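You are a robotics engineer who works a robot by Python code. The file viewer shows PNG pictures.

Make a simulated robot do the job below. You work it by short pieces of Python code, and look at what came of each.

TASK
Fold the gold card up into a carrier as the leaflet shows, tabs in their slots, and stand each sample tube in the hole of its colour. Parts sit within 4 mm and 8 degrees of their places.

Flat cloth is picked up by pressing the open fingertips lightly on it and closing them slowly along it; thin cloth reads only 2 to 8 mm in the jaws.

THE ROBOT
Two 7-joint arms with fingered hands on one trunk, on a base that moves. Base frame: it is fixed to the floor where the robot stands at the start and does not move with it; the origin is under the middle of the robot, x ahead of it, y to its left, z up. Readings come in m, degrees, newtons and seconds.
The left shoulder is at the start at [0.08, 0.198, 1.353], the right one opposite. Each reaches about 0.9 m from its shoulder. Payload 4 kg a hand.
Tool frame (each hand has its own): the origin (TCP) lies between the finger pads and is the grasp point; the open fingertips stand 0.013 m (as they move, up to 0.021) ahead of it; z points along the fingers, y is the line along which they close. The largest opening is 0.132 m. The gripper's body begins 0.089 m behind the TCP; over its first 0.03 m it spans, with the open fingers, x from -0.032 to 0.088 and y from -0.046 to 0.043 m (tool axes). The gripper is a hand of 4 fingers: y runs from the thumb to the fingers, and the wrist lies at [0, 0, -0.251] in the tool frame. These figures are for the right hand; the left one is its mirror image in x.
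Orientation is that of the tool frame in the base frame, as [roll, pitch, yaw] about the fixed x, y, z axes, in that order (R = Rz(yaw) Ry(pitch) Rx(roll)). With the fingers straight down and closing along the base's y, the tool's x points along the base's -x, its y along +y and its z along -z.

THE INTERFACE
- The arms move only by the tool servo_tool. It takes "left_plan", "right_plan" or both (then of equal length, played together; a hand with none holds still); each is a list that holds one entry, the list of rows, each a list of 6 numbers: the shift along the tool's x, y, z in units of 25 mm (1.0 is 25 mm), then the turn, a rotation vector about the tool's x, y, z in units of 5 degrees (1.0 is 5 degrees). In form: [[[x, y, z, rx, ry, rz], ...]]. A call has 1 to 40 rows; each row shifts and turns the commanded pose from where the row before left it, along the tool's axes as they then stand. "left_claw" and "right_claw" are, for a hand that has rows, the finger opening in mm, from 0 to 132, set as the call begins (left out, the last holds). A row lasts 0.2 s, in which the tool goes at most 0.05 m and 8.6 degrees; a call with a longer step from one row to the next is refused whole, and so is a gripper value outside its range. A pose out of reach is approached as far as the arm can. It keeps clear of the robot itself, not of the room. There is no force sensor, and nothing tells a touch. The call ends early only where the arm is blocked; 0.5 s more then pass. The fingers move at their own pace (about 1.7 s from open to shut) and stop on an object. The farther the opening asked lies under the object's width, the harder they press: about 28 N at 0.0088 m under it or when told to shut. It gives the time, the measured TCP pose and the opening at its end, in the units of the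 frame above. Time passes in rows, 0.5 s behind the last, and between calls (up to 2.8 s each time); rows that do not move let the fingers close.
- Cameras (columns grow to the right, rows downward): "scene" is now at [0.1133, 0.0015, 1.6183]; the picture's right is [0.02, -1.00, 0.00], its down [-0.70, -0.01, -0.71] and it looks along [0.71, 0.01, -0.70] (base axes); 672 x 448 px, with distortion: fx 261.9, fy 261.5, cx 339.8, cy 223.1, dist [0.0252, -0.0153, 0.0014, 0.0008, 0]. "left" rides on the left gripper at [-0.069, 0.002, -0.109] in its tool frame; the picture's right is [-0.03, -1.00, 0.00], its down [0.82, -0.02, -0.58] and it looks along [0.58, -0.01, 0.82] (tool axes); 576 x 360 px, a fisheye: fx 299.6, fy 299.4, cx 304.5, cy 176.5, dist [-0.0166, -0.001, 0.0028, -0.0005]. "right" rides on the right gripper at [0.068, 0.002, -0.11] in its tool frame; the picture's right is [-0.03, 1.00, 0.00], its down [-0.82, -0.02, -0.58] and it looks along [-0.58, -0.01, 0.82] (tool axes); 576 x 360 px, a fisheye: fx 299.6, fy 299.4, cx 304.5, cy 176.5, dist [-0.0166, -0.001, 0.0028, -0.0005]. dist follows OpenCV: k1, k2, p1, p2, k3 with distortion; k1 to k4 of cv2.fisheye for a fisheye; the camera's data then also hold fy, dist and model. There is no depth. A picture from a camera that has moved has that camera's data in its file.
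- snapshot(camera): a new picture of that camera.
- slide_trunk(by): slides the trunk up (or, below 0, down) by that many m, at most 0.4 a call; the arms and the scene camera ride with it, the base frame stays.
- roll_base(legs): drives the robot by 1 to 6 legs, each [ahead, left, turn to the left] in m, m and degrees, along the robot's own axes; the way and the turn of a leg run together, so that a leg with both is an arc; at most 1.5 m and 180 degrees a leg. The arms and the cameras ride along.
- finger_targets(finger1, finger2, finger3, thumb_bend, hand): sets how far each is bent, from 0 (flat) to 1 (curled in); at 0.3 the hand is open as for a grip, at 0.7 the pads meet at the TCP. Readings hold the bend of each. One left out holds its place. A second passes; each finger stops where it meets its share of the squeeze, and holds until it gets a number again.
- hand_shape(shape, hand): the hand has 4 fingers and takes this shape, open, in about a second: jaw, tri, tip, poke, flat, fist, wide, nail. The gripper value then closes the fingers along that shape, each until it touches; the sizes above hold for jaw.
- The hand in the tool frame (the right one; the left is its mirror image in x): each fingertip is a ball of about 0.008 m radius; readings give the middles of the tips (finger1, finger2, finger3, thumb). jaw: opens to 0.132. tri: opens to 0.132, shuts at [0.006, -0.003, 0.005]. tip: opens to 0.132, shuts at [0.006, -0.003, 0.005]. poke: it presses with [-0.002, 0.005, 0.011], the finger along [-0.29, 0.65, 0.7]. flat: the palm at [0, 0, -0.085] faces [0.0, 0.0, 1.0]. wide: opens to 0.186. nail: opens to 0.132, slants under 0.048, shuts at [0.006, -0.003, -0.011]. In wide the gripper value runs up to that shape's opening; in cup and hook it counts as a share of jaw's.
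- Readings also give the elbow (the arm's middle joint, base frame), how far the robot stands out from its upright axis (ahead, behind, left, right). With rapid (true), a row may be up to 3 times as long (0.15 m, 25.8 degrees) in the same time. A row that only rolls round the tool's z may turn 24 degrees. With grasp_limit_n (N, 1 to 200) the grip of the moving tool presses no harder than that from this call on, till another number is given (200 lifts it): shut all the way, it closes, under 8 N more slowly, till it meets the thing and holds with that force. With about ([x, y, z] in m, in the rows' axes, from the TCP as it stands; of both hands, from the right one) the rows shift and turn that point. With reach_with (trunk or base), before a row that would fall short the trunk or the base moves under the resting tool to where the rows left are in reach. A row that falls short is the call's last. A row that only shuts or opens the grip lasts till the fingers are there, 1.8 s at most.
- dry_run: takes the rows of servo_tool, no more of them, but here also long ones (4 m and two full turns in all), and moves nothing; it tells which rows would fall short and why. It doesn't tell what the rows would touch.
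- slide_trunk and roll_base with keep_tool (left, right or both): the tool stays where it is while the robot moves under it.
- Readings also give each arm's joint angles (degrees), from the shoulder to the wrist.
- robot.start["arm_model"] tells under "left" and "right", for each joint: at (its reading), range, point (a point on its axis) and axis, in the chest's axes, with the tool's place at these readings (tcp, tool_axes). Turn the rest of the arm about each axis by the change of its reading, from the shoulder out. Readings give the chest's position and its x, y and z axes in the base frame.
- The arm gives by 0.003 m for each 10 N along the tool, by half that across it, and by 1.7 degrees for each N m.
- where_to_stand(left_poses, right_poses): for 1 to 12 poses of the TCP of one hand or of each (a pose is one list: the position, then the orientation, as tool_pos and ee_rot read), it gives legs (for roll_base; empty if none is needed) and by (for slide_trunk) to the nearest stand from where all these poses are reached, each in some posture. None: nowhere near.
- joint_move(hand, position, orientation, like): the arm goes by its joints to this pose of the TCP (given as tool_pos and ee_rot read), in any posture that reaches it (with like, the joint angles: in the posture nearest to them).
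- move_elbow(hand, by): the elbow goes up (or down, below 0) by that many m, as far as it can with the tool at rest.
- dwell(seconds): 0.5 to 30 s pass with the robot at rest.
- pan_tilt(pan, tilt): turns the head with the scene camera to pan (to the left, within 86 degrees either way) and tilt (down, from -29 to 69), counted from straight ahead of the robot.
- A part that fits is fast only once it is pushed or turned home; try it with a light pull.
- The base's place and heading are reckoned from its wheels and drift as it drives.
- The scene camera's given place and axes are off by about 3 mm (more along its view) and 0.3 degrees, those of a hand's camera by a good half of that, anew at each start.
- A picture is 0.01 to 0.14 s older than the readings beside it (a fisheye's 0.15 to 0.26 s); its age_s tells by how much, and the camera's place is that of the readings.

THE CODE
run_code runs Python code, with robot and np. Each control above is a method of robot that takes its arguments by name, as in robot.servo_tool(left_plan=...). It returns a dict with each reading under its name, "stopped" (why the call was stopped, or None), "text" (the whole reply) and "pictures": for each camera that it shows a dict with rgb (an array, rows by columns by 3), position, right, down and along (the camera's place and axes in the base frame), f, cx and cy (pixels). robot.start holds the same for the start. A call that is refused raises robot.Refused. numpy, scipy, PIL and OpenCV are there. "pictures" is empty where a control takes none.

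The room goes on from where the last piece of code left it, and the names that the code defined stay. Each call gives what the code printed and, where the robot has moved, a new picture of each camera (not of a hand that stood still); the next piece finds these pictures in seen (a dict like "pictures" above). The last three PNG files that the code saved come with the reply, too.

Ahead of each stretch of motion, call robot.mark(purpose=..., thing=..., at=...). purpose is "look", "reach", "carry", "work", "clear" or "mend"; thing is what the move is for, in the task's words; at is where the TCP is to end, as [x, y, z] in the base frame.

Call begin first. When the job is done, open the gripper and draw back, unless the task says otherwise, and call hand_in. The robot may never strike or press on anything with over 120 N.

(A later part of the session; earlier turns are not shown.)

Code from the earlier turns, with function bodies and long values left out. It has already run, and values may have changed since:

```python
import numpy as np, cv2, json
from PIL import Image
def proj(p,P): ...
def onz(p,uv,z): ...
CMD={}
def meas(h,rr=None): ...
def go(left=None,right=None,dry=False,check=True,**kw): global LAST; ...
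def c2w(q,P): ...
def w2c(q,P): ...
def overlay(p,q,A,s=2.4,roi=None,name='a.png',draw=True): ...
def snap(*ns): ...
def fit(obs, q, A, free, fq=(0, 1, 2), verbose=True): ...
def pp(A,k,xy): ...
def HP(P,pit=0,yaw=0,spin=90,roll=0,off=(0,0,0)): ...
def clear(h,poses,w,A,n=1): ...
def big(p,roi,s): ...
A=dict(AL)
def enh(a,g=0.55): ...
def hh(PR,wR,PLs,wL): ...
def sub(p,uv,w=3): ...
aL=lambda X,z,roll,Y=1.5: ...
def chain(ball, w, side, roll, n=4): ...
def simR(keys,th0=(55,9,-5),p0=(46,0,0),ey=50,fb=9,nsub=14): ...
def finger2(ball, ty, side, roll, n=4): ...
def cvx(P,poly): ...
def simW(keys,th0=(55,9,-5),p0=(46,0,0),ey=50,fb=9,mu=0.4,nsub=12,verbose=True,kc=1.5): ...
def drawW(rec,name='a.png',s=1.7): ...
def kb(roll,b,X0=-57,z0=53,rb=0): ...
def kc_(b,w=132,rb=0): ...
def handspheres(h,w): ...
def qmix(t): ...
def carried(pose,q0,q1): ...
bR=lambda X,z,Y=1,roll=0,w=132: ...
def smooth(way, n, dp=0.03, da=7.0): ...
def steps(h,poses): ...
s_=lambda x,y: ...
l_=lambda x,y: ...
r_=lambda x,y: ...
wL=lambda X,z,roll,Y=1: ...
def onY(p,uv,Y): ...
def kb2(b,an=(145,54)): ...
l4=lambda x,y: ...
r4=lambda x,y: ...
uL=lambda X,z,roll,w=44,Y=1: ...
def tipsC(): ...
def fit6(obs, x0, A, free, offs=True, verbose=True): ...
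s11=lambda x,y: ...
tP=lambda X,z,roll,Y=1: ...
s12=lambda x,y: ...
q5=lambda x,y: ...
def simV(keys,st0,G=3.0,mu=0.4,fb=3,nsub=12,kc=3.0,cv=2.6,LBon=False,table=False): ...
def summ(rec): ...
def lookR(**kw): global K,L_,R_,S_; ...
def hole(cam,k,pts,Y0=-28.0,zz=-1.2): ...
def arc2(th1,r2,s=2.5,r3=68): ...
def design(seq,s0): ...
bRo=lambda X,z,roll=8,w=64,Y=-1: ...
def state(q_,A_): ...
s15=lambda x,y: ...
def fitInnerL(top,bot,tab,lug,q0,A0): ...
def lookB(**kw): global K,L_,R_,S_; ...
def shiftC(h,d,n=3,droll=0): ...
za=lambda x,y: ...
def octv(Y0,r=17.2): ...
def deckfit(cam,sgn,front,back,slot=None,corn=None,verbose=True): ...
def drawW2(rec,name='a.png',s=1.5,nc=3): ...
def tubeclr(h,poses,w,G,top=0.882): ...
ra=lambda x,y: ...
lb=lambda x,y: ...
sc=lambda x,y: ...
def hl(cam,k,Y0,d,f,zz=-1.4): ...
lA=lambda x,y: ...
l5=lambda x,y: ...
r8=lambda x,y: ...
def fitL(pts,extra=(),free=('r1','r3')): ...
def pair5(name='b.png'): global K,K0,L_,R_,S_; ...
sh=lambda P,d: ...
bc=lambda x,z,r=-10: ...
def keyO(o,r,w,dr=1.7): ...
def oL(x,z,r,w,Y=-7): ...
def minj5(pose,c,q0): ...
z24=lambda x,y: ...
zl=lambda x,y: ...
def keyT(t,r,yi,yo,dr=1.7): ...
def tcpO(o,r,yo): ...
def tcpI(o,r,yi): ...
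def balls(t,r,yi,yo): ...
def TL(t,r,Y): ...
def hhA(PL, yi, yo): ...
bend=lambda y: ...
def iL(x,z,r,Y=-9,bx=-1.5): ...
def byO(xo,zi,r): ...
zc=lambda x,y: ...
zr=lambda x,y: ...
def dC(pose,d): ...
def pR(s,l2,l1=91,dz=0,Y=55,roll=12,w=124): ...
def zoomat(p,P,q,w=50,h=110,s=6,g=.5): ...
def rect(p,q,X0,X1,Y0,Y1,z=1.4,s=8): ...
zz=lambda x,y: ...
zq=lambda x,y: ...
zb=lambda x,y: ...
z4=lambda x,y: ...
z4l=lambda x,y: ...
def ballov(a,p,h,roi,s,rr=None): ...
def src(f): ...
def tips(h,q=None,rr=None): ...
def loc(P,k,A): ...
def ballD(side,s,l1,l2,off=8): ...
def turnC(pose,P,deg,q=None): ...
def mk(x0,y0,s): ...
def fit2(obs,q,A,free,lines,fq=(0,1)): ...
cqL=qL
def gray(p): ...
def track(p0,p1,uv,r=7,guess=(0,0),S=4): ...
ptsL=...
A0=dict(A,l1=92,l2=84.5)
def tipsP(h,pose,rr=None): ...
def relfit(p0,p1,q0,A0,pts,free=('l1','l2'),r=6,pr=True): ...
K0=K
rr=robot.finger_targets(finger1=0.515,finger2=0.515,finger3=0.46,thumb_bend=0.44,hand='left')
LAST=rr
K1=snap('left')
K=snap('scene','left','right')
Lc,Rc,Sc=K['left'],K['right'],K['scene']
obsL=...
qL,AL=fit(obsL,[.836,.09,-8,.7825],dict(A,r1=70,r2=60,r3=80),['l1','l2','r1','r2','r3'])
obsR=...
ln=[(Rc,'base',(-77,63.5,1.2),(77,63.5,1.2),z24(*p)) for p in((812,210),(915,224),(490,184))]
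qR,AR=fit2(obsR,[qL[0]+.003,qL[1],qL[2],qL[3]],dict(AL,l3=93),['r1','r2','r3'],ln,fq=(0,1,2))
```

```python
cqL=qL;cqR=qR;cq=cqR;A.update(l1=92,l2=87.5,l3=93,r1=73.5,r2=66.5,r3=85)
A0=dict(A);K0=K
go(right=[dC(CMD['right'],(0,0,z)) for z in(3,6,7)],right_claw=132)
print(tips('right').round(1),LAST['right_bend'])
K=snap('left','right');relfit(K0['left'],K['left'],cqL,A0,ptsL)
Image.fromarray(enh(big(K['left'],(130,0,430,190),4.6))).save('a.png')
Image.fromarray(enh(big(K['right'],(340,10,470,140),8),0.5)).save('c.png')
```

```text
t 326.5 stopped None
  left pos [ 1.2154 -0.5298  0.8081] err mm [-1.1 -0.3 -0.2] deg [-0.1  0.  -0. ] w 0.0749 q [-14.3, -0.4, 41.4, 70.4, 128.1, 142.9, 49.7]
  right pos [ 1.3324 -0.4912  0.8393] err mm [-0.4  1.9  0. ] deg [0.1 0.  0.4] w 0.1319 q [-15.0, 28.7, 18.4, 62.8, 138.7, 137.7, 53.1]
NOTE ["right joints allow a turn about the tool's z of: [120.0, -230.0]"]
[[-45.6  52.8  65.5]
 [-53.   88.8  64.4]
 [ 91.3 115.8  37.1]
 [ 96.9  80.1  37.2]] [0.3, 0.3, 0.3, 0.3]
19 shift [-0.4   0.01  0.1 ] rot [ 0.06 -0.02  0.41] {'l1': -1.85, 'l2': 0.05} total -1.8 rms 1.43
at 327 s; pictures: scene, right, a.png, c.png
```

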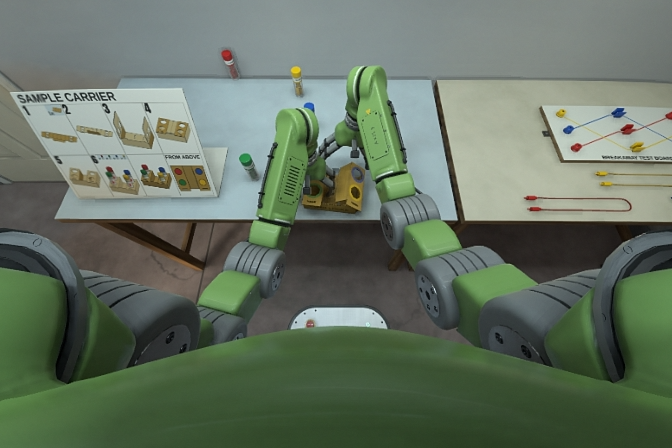

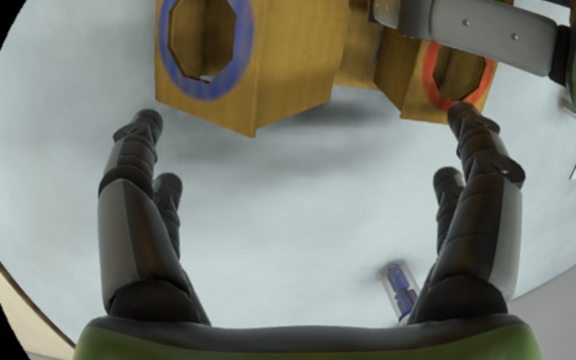

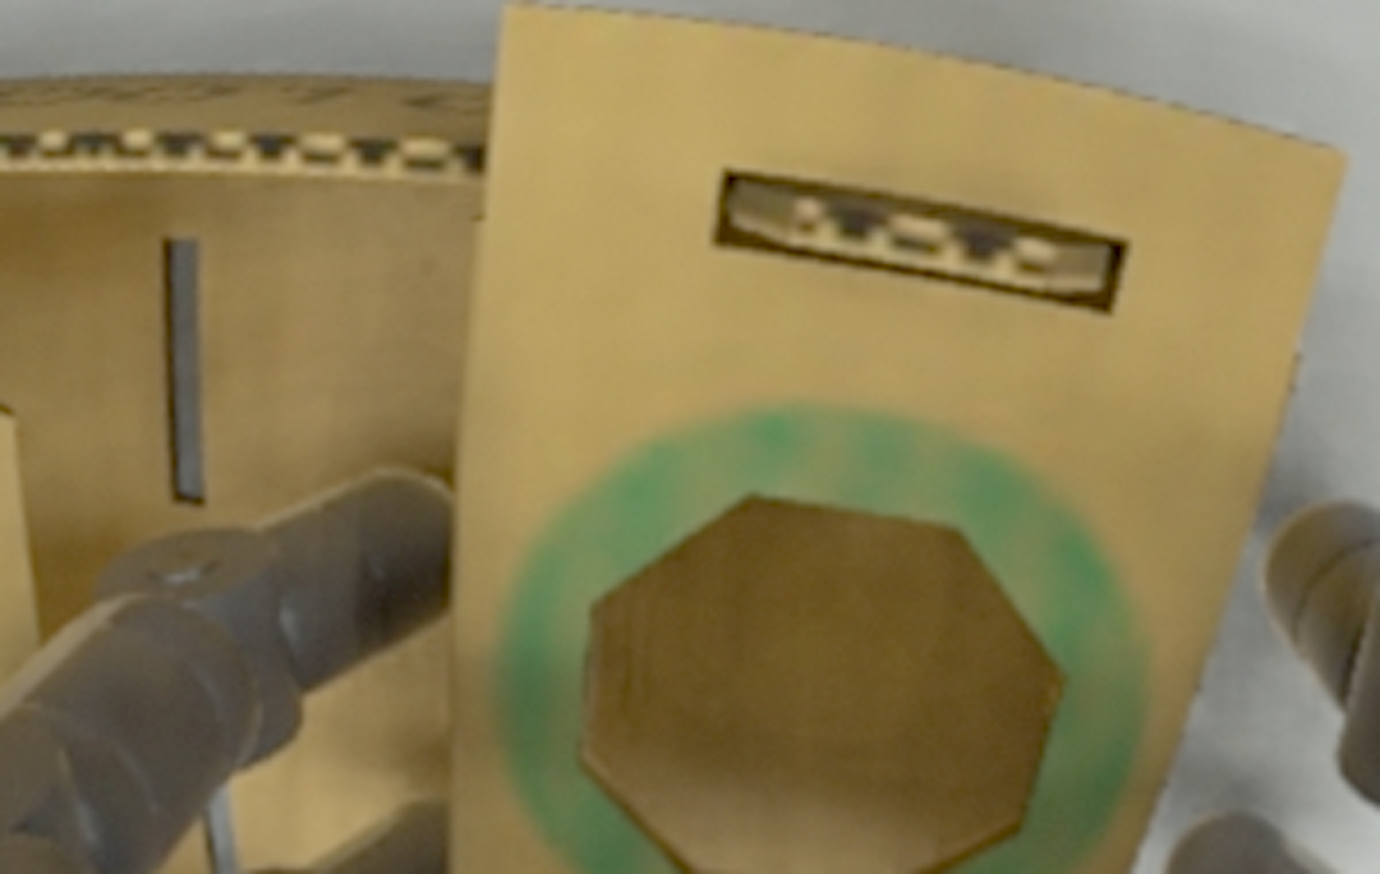

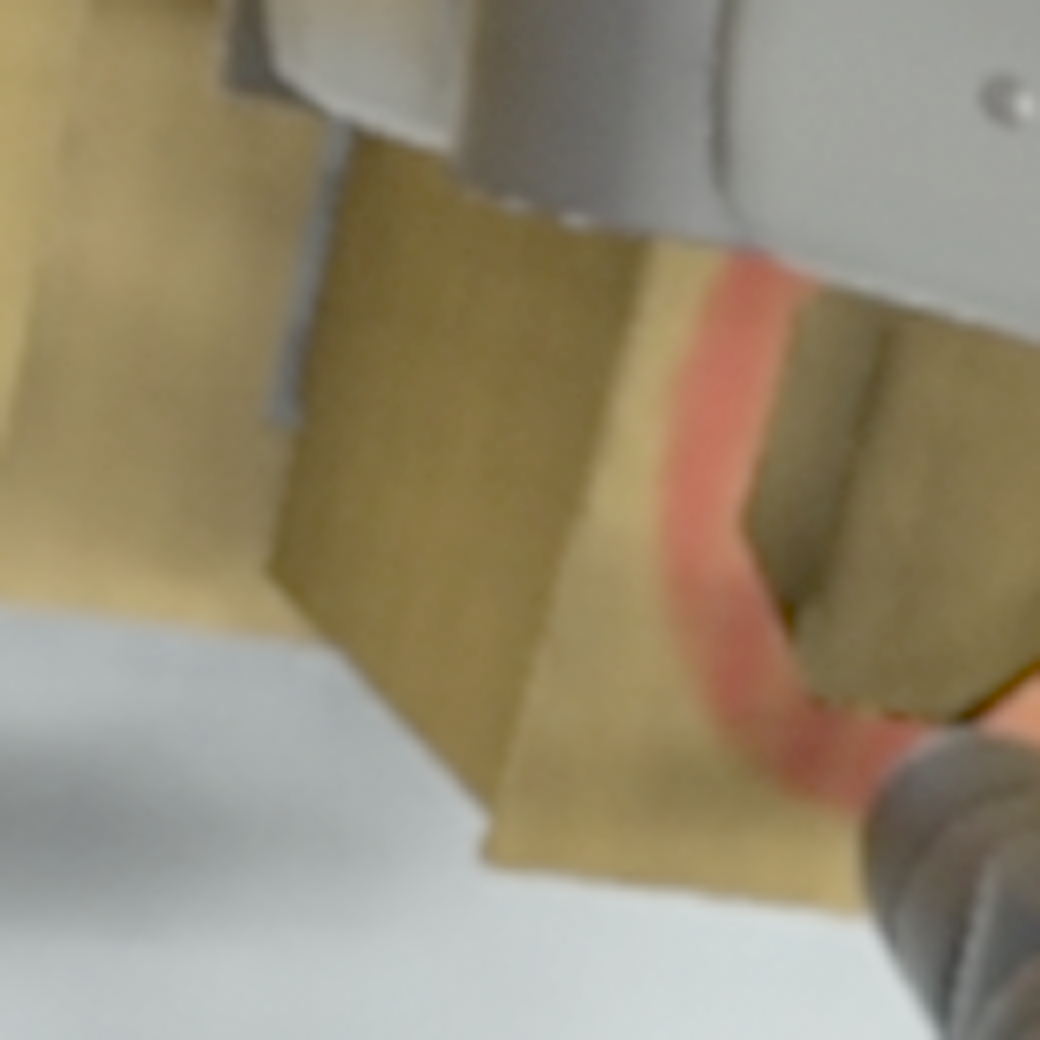

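```python
K0=K
rr=robot.dwell(seconds=3);LAST=rr
K=snap('left','right');relfit(K0['left'],K['left'],cqL,dict(A0,l1=90.5),ptsL)
Image.fromarray(enh(big(K['left'],(130,0,430,190),4.6))).save('a.png')
Image.fromarray(enh(big(K['right'],(340,10,470,140),8),0.5)).save('c.png')
```

```text
20 shift [-0.01  0.01  0.07] rot [-0.01  0.01 -0.02] {'l1': 0.02, 'l2': -0.02} total 0.0 rms 0.11
at 330 s; pictures: scene, a.png, c.png
```

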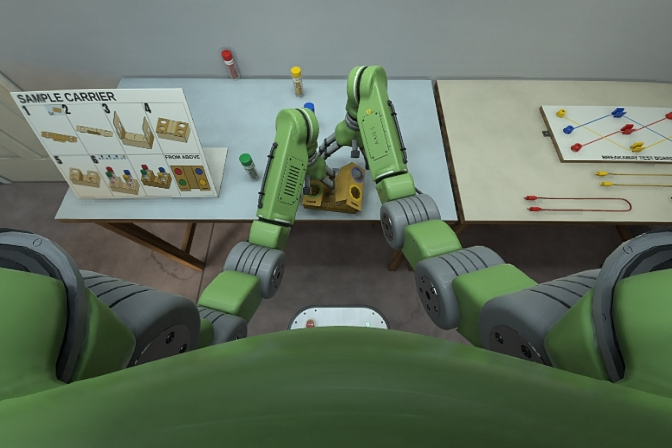

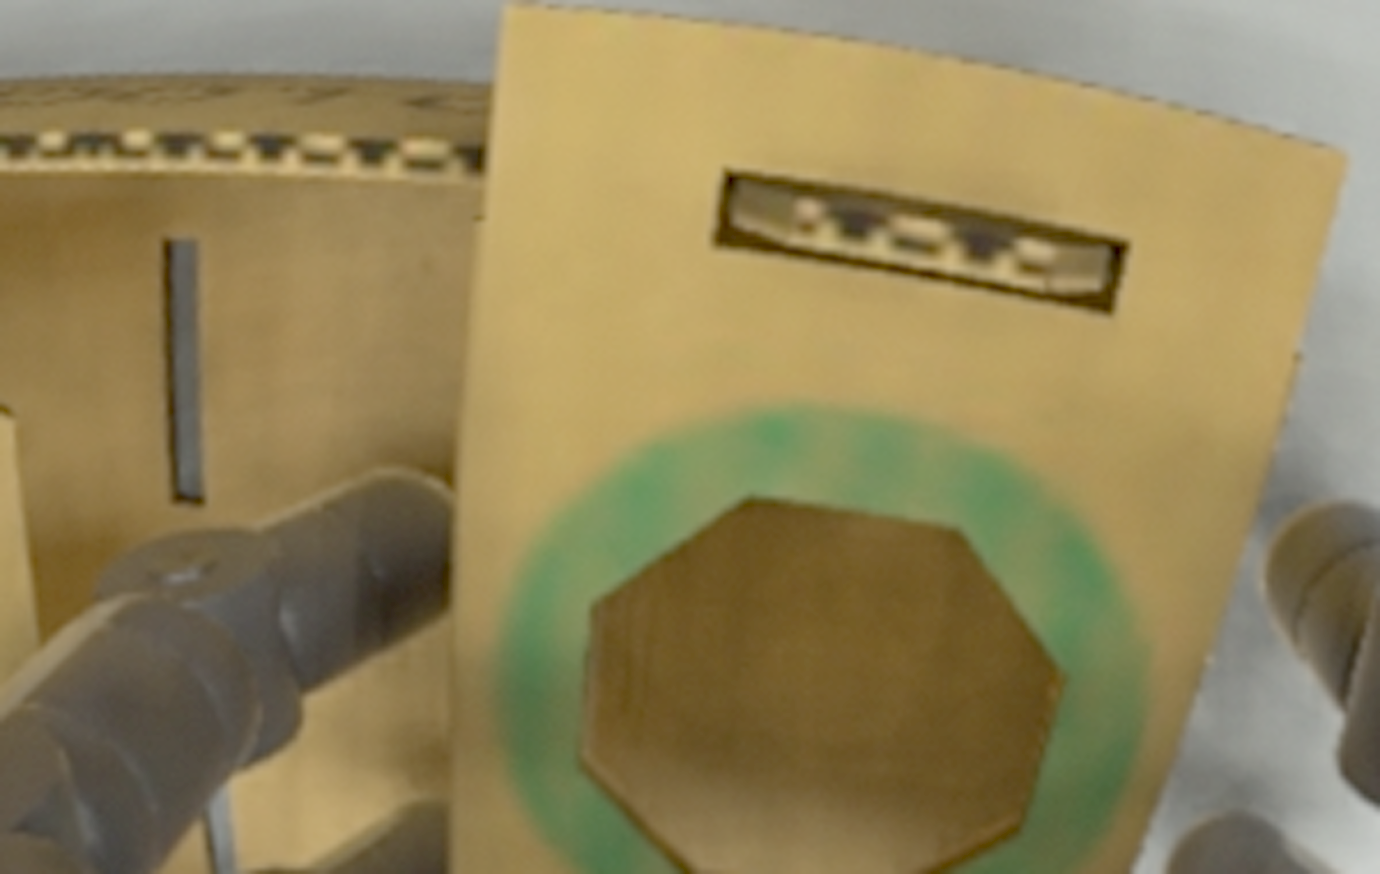

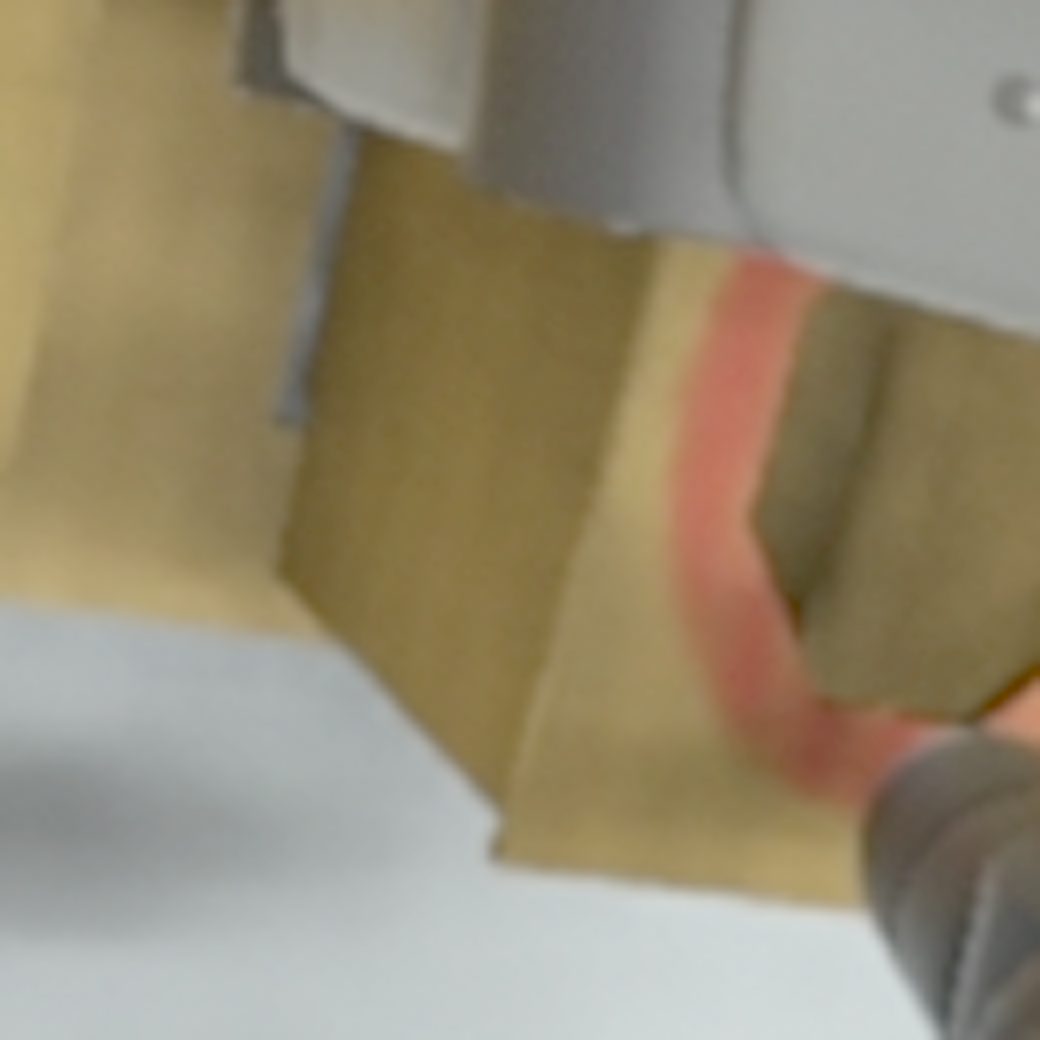

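```python
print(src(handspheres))
for w in (56,60,110,120,132):
    S,n=handspheres('left',w);print(w,[(n[i],)+tuple(S[i].round(0).astype(int).tolist()) for i in range(len(n)) if n[i].startswith('f2')])
```

```text
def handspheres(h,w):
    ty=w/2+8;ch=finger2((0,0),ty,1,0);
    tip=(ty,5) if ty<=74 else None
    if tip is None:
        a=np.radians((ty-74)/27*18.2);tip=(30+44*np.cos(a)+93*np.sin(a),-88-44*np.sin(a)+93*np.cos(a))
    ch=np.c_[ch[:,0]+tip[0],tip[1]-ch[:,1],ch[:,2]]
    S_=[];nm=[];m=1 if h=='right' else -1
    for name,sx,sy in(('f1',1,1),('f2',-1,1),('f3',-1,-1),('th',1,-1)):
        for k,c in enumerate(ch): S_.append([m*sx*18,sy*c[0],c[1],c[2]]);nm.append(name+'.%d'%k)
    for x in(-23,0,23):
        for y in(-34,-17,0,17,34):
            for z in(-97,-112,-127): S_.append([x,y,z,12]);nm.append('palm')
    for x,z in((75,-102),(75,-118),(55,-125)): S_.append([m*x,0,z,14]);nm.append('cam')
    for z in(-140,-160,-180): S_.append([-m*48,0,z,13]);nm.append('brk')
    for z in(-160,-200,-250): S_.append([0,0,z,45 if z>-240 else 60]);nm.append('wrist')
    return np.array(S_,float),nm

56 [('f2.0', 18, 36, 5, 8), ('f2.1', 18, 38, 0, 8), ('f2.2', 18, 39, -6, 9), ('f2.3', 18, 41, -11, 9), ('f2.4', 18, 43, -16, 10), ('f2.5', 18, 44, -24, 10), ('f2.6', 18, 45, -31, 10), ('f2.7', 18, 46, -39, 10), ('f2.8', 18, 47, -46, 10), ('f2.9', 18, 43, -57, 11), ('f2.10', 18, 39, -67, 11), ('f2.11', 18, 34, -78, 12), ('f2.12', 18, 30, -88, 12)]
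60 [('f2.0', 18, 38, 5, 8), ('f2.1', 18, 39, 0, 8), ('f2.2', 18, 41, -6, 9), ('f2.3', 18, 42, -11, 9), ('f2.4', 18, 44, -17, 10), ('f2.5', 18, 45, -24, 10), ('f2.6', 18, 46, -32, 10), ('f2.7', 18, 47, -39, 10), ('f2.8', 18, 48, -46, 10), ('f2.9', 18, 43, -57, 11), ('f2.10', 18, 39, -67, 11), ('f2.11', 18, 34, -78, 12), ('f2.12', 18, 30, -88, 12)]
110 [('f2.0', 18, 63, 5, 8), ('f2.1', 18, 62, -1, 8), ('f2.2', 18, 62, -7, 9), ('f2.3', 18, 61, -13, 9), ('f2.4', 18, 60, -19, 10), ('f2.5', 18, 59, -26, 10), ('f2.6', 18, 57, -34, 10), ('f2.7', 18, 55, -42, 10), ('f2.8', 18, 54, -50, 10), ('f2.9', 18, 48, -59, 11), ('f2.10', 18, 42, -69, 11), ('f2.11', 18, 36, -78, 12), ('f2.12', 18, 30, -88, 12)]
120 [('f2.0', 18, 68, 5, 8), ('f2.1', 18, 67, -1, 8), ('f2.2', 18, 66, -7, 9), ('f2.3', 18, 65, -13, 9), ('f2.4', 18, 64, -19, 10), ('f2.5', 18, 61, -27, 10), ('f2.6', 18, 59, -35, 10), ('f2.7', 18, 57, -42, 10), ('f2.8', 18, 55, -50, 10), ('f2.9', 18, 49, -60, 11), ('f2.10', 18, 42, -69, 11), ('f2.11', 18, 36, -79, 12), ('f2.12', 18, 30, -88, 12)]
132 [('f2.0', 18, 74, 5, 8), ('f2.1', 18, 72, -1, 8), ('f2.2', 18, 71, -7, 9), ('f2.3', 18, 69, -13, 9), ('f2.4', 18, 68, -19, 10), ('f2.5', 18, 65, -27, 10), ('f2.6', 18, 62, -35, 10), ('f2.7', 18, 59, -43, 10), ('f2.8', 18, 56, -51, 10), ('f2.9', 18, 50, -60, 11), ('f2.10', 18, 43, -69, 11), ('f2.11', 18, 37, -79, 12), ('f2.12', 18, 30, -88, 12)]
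at 330 s; pictures: none, as the robot has not moved
```

```python
Lc=K['left']
fa=mk(130,0,4.6)
obsL=[(Lc,'l2',(54,-77,-1.2),fa(505,3)),(Lc,'l2',(0,-77,-1.2),fa(1347,153)),
(Lc,'l2',(39.5,-67.5,-1.2),fa(724,170)),(Lc,'l2',(13.5,-67.5,-1.2),fa(1129,242)),(Lc,'l2',(13.5,-62.5,-1.2),fa(1112,315)),(Lc,'l2',(39.5,-62.5,-1.2),fa(712,244)),
(Lc,'base',(26.2,-46.5,1.2),fa(163,239)),(Lc,'base',(21.8,-46.5,1.2),fa(198,239)),(Lc,'base',(26.2,-15.5,1.2),fa(172,503)),(Lc,'base',(21.8,-15.5,1.2),fa(205,504))]
for n in('back in','back out'):
    k,xy=ptsL[n];u0=proj(Lc,c2w(cqL,pp(dict(A,l1=91),k,xy)))[0];print(n,u0)
Image.fromarray(enh(big(K['left'],(130,170,430,360),4.6))).save('b.png')
qL,AL=fit(obsL,cqL,A,['l1','l2'])
T,R=meas('left');raw=robot.snapshot(camera='left')['pictures']['left']
Tp=raw['position']-R@np.array([-0.069,0.002,-0.109]);print('noise',(R.T@(Tp-T)*1000).round(1))
tp=Tp+np.array(LAST['left_fingertips'])@R.T
print(proj(Lc,tp).round(1));print(w2c(qL,tp).round(1))
for uv,i in((fa(385,552),0),(fa(1349,587),3)):
    print(w2c(qL,onz(Lc,uv,tp[i][2])).round(1))
```

```text
back in [229.7458 289.8537]
back out [328.3674 303.3795]
[ 0.839   0.0886 -7.4807  0.7825] {'e': 89.0, 'r1': 73.5, 'r2': 66.5, 'r3': 85.0, 'l1': 91.6, 'l2': 85.1, 'l3': 93.0} res [[-0.2, -2.0], [3.2, 1.3], [-0.9, -0.8], [0.5, 0.2], [0.1, 0.1], [-0.9, -0.3], [0.2, 0.5], [0.4, 0.9], [-0.4, 0.0], [-0.4, 0.7]]
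noise [ 1.3 -1.5  1.1]
[[210.6 117.9]
 [220.  186.4]
 [392.4 187.9]
 [416.8 124. ]]
[[ -6.4 -24.4  21.9]
 [-11.   12.   22. ]
 [-95.7   0.5  14.5]
 [-94.9 -36.4  15.7]]
[[ -7.6 -23.8  21.9]]
[[-98.3 -35.6  15.7]]
at 330 s; pictures: b.png
```

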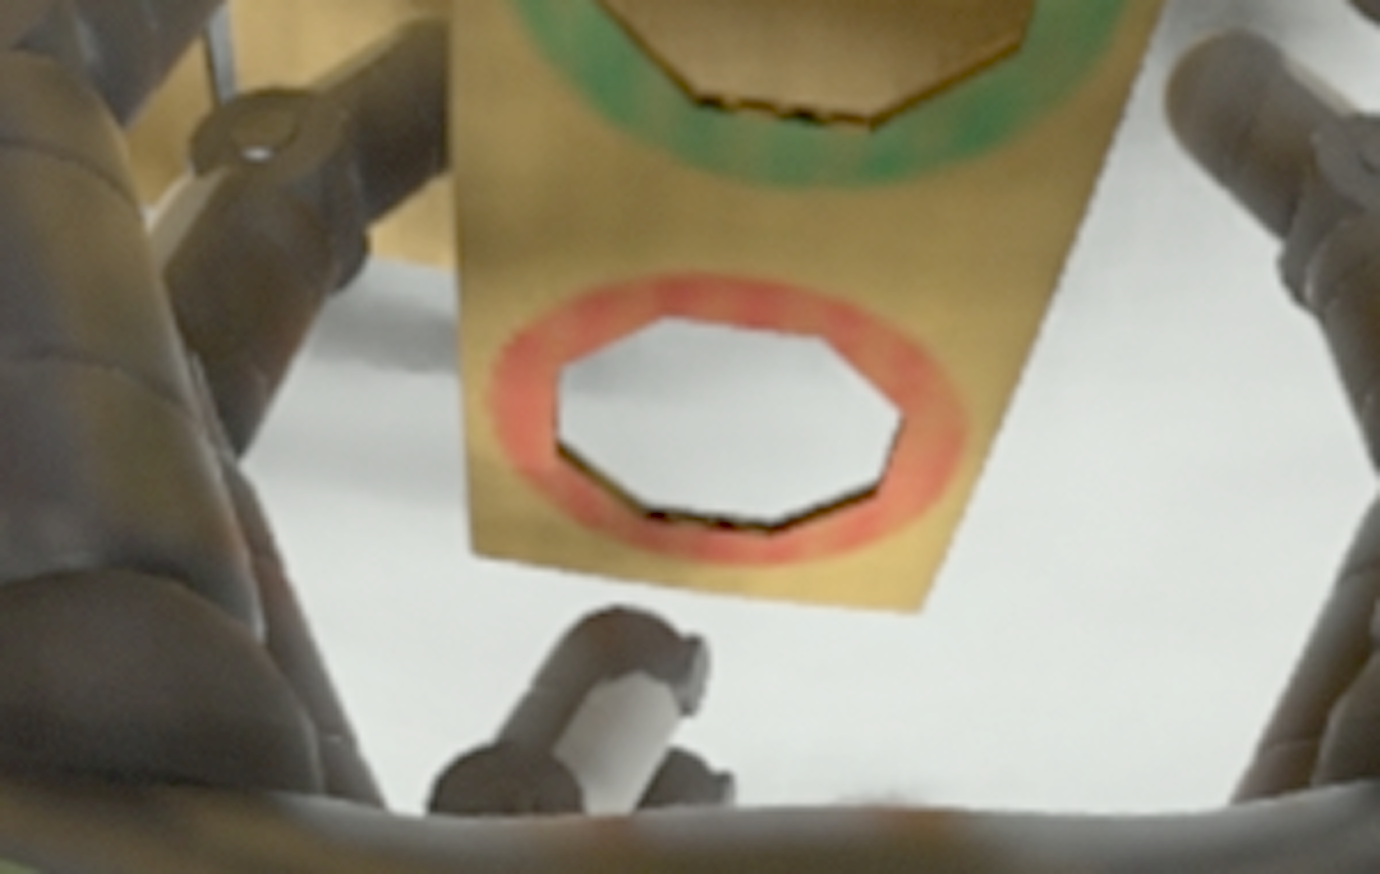

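```python
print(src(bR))
cqL=[0.839,0.0886,-7.45,0.7825];cqR=[0.8430,0.0884,-7.3,0.7825]
A.update(l1=91,l2=87.5,l3=94)
cq=cqR
def fR(X,z,Y=55,roll=11): return HP([X,Y+18,z],0,0,90,roll,off=(0,0.074,0.005))
way=[CMD['right'],fR(-30,84,55),fR(10,96),fR(45,93),fR(54,82)]
PR=smooth(way,8,dp=0.02);steps('right',PR)
print([tipsP('right',p)[0].round(0).tolist() for p in PR])
clear('right',PR,132,A,n=2)
cq=cqL
f2=tips('left')[1]
PL=[dC(turnC(CMD['left'],f2,-7.8*t),(-1.3*t,0,0)) for t in(.15,.4,.7,.9,1)]
print(tipsP('left',CMD['left']).round(1),tipsP('left',PL[-1]).round(1))
hh(PR,132,PL,62)
go(left=PL,right=PR,dry=True);
```

```text
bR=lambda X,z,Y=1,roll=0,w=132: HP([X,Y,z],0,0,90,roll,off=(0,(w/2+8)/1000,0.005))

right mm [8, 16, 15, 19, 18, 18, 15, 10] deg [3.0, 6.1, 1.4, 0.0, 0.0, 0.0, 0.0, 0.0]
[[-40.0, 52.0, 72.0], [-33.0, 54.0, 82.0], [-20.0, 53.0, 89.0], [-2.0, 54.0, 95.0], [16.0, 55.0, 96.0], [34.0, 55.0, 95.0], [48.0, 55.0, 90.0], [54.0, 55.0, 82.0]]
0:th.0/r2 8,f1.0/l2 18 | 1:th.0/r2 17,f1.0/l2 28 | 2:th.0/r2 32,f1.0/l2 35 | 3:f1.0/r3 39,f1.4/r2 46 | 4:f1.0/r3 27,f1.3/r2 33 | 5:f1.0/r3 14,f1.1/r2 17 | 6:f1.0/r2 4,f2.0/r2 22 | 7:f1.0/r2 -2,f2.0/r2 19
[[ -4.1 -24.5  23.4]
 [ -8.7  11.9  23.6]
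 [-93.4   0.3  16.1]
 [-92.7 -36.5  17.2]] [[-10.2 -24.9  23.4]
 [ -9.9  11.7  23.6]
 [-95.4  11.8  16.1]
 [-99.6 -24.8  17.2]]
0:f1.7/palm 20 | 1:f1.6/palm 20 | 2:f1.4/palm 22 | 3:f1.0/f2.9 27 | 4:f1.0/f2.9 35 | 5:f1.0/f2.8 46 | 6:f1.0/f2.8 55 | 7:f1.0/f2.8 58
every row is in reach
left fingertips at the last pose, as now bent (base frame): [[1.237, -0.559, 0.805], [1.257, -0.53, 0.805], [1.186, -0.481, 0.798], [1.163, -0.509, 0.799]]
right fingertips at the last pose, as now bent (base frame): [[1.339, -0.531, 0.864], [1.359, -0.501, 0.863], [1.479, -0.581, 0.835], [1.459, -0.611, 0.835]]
at 330 s; pictures: scene
```

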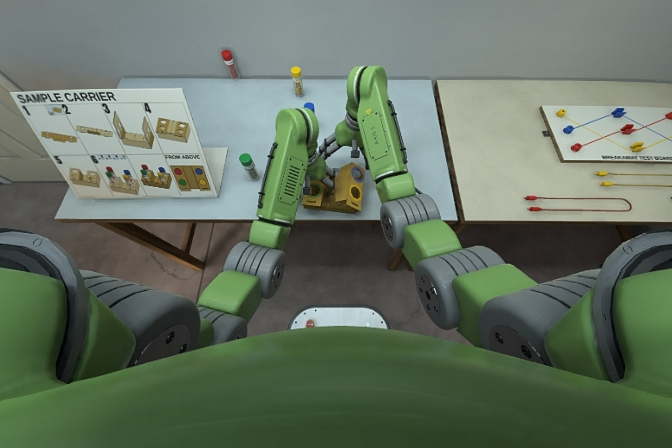

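```python
cq=cqR
way=[CMD['right'],fR(-30,84,55),fR(10,96),fR(44,93),fR(53,83)]
PR=smooth(way,8,dp=0.02)
robot.mark(purpose='reach',thing='right deck of the card',at=PR[-1][0].tolist())
go(left=PL,right=PR,right_claw=132)
print(tips('left').round(1),tips('right').round(1))
K=snap('left','right')
A.update(r1=78,r2=70,r3=82)
overlay(K['left'],cqL,A,name='a.png');overlay(K['right'],cqR,A,name='b.png');
```

```text
t 331.6 stopped None
  left pos [ 1.2153 -0.522   0.8083] err mm [-0.7  1.  -0. ] deg [ 0.  -0.1  0. ] w 0.0749 q [-13.6, 0.6, 42.0, 68.1, 128.8, 142.1, 41.9]
  right pos [ 1.4095 -0.5553  0.8567] err mm [-0.3  2.5  0.4] deg [0.  0.4 0.1] w 0.1319 q [-4.3, 15.3, 30.2, 71.2, 129.1, 151.3, 43.9]
NOTE ["left joints allow a turn about the tool's z of: [230.0, -140.0]", "right joints allow a turn about the tool's z of: [130.0, -230.0]"]
[[ -11.4  -24.5   23.4]
 [ -11.1   12.2   23.6]
 [ -96.6   12.2   16. ]
 [-100.8  -24.4   17.1]] [[ 51.   56.5  83.7]
 [ 50.5  93.2  82.8]
 [196.9  92.7  53.6]
 [195.7  56.6  53.7]]
at 332 s; pictures: scene, right, left, a.png, b.png
```

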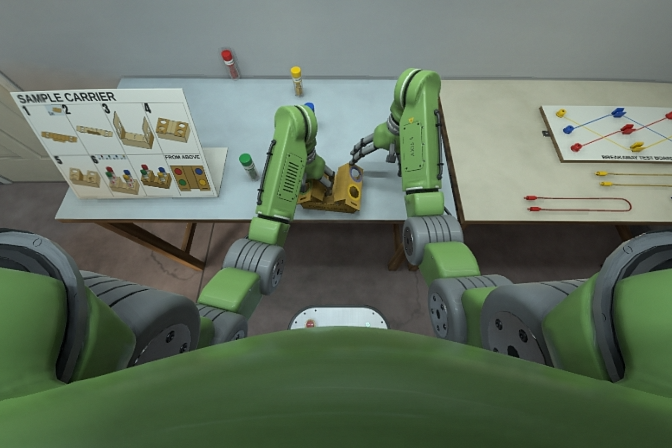

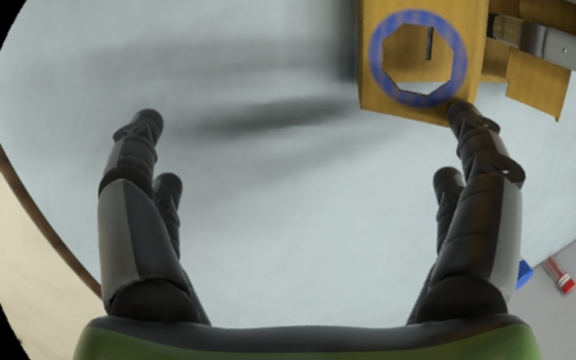

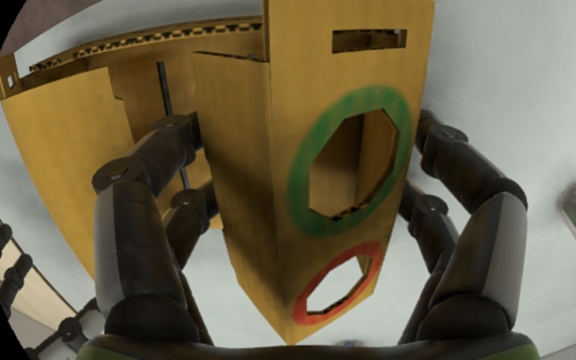

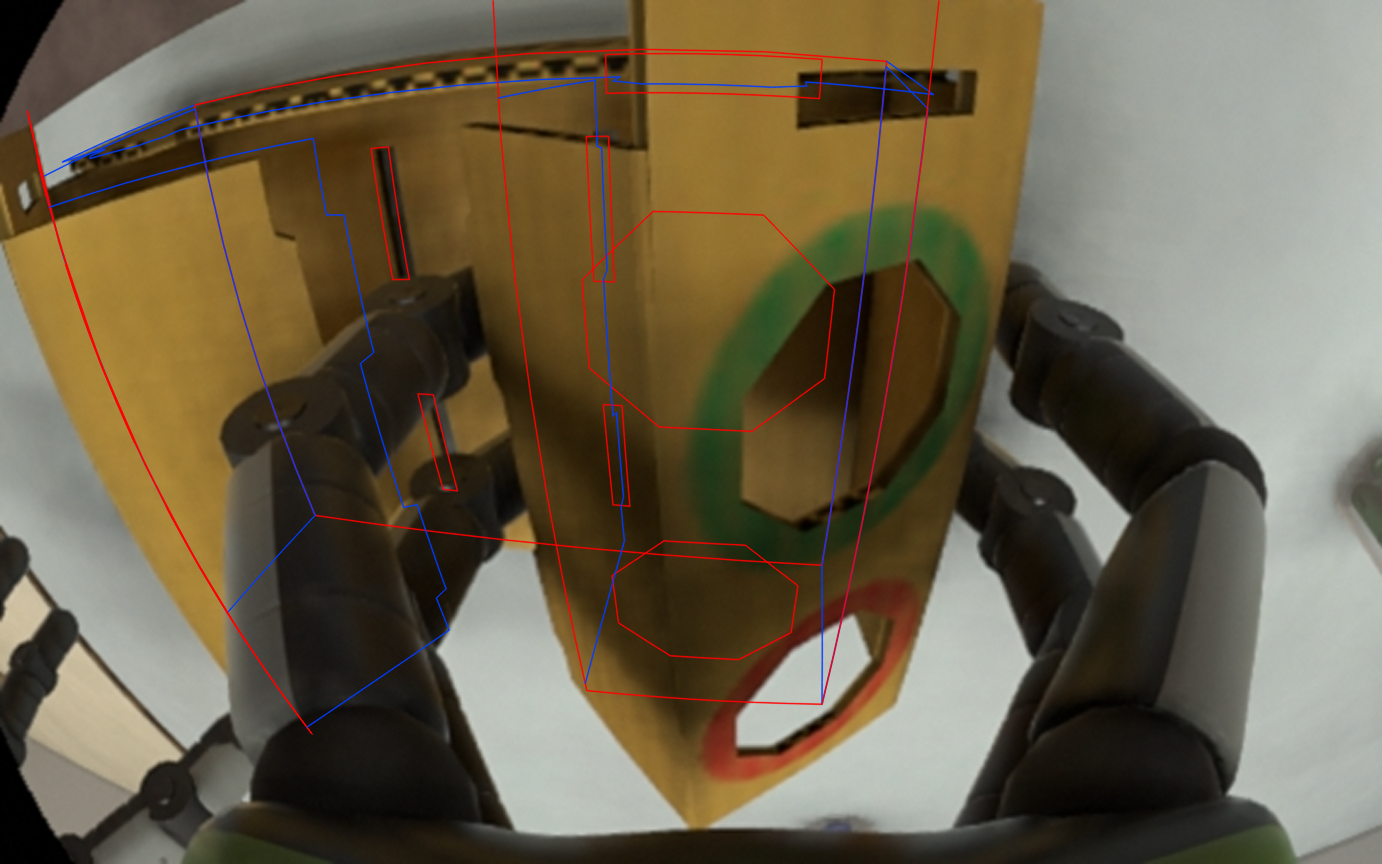

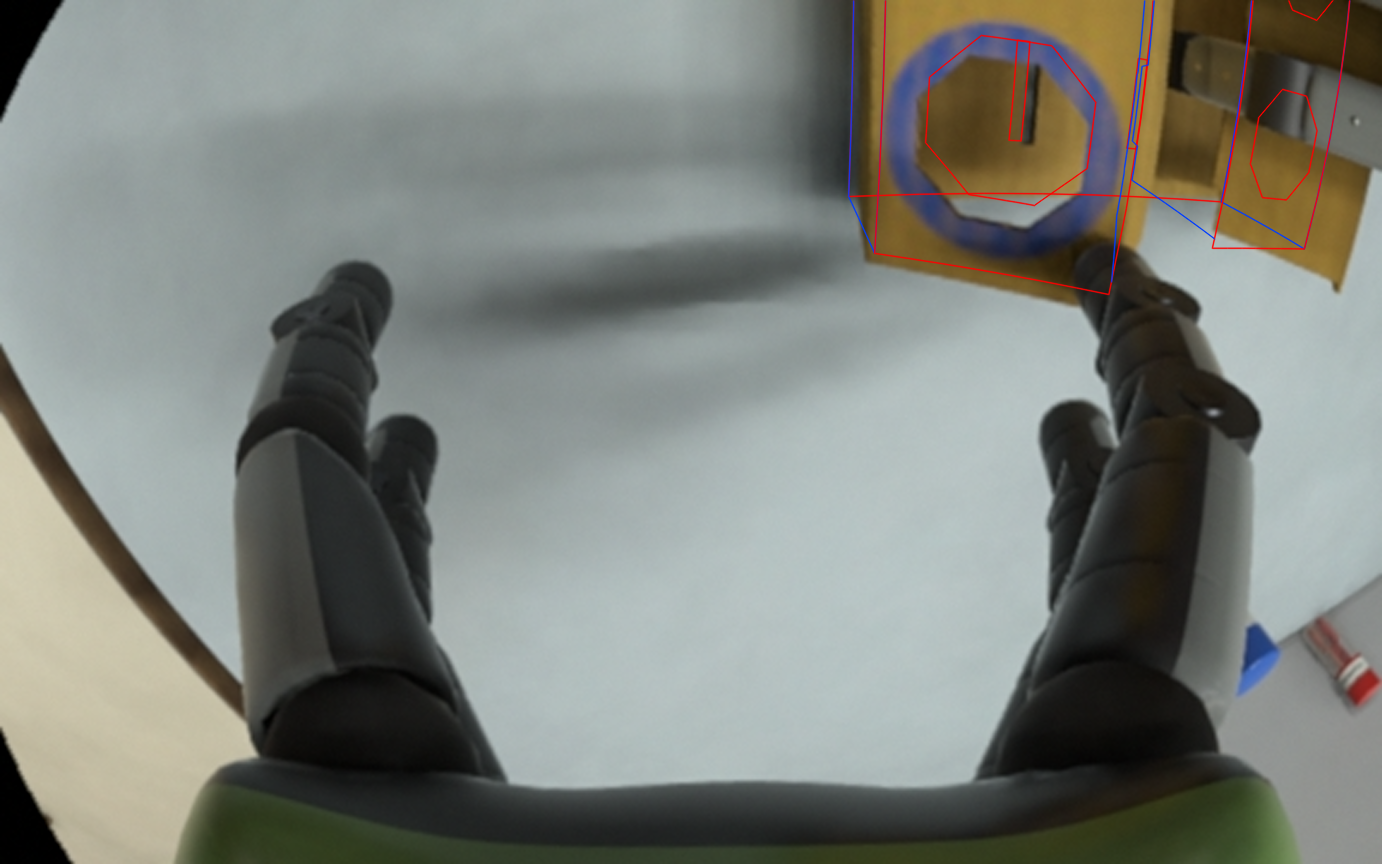

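```python
K=snap('scene','left','right')
Image.fromarray(enh(big(K['left'],(0,0,576,360),2.4))).save('a.png')
Image.fromarray(enh(big(K['right'],(330,0,576,150),5.6))).save('b.png')
Image.fromarray(enh(big(K['scene'],(290,140,390,220),12))).save('c.png')
```

```text
at 332 s; pictures: a.png, b.png, c.png
```

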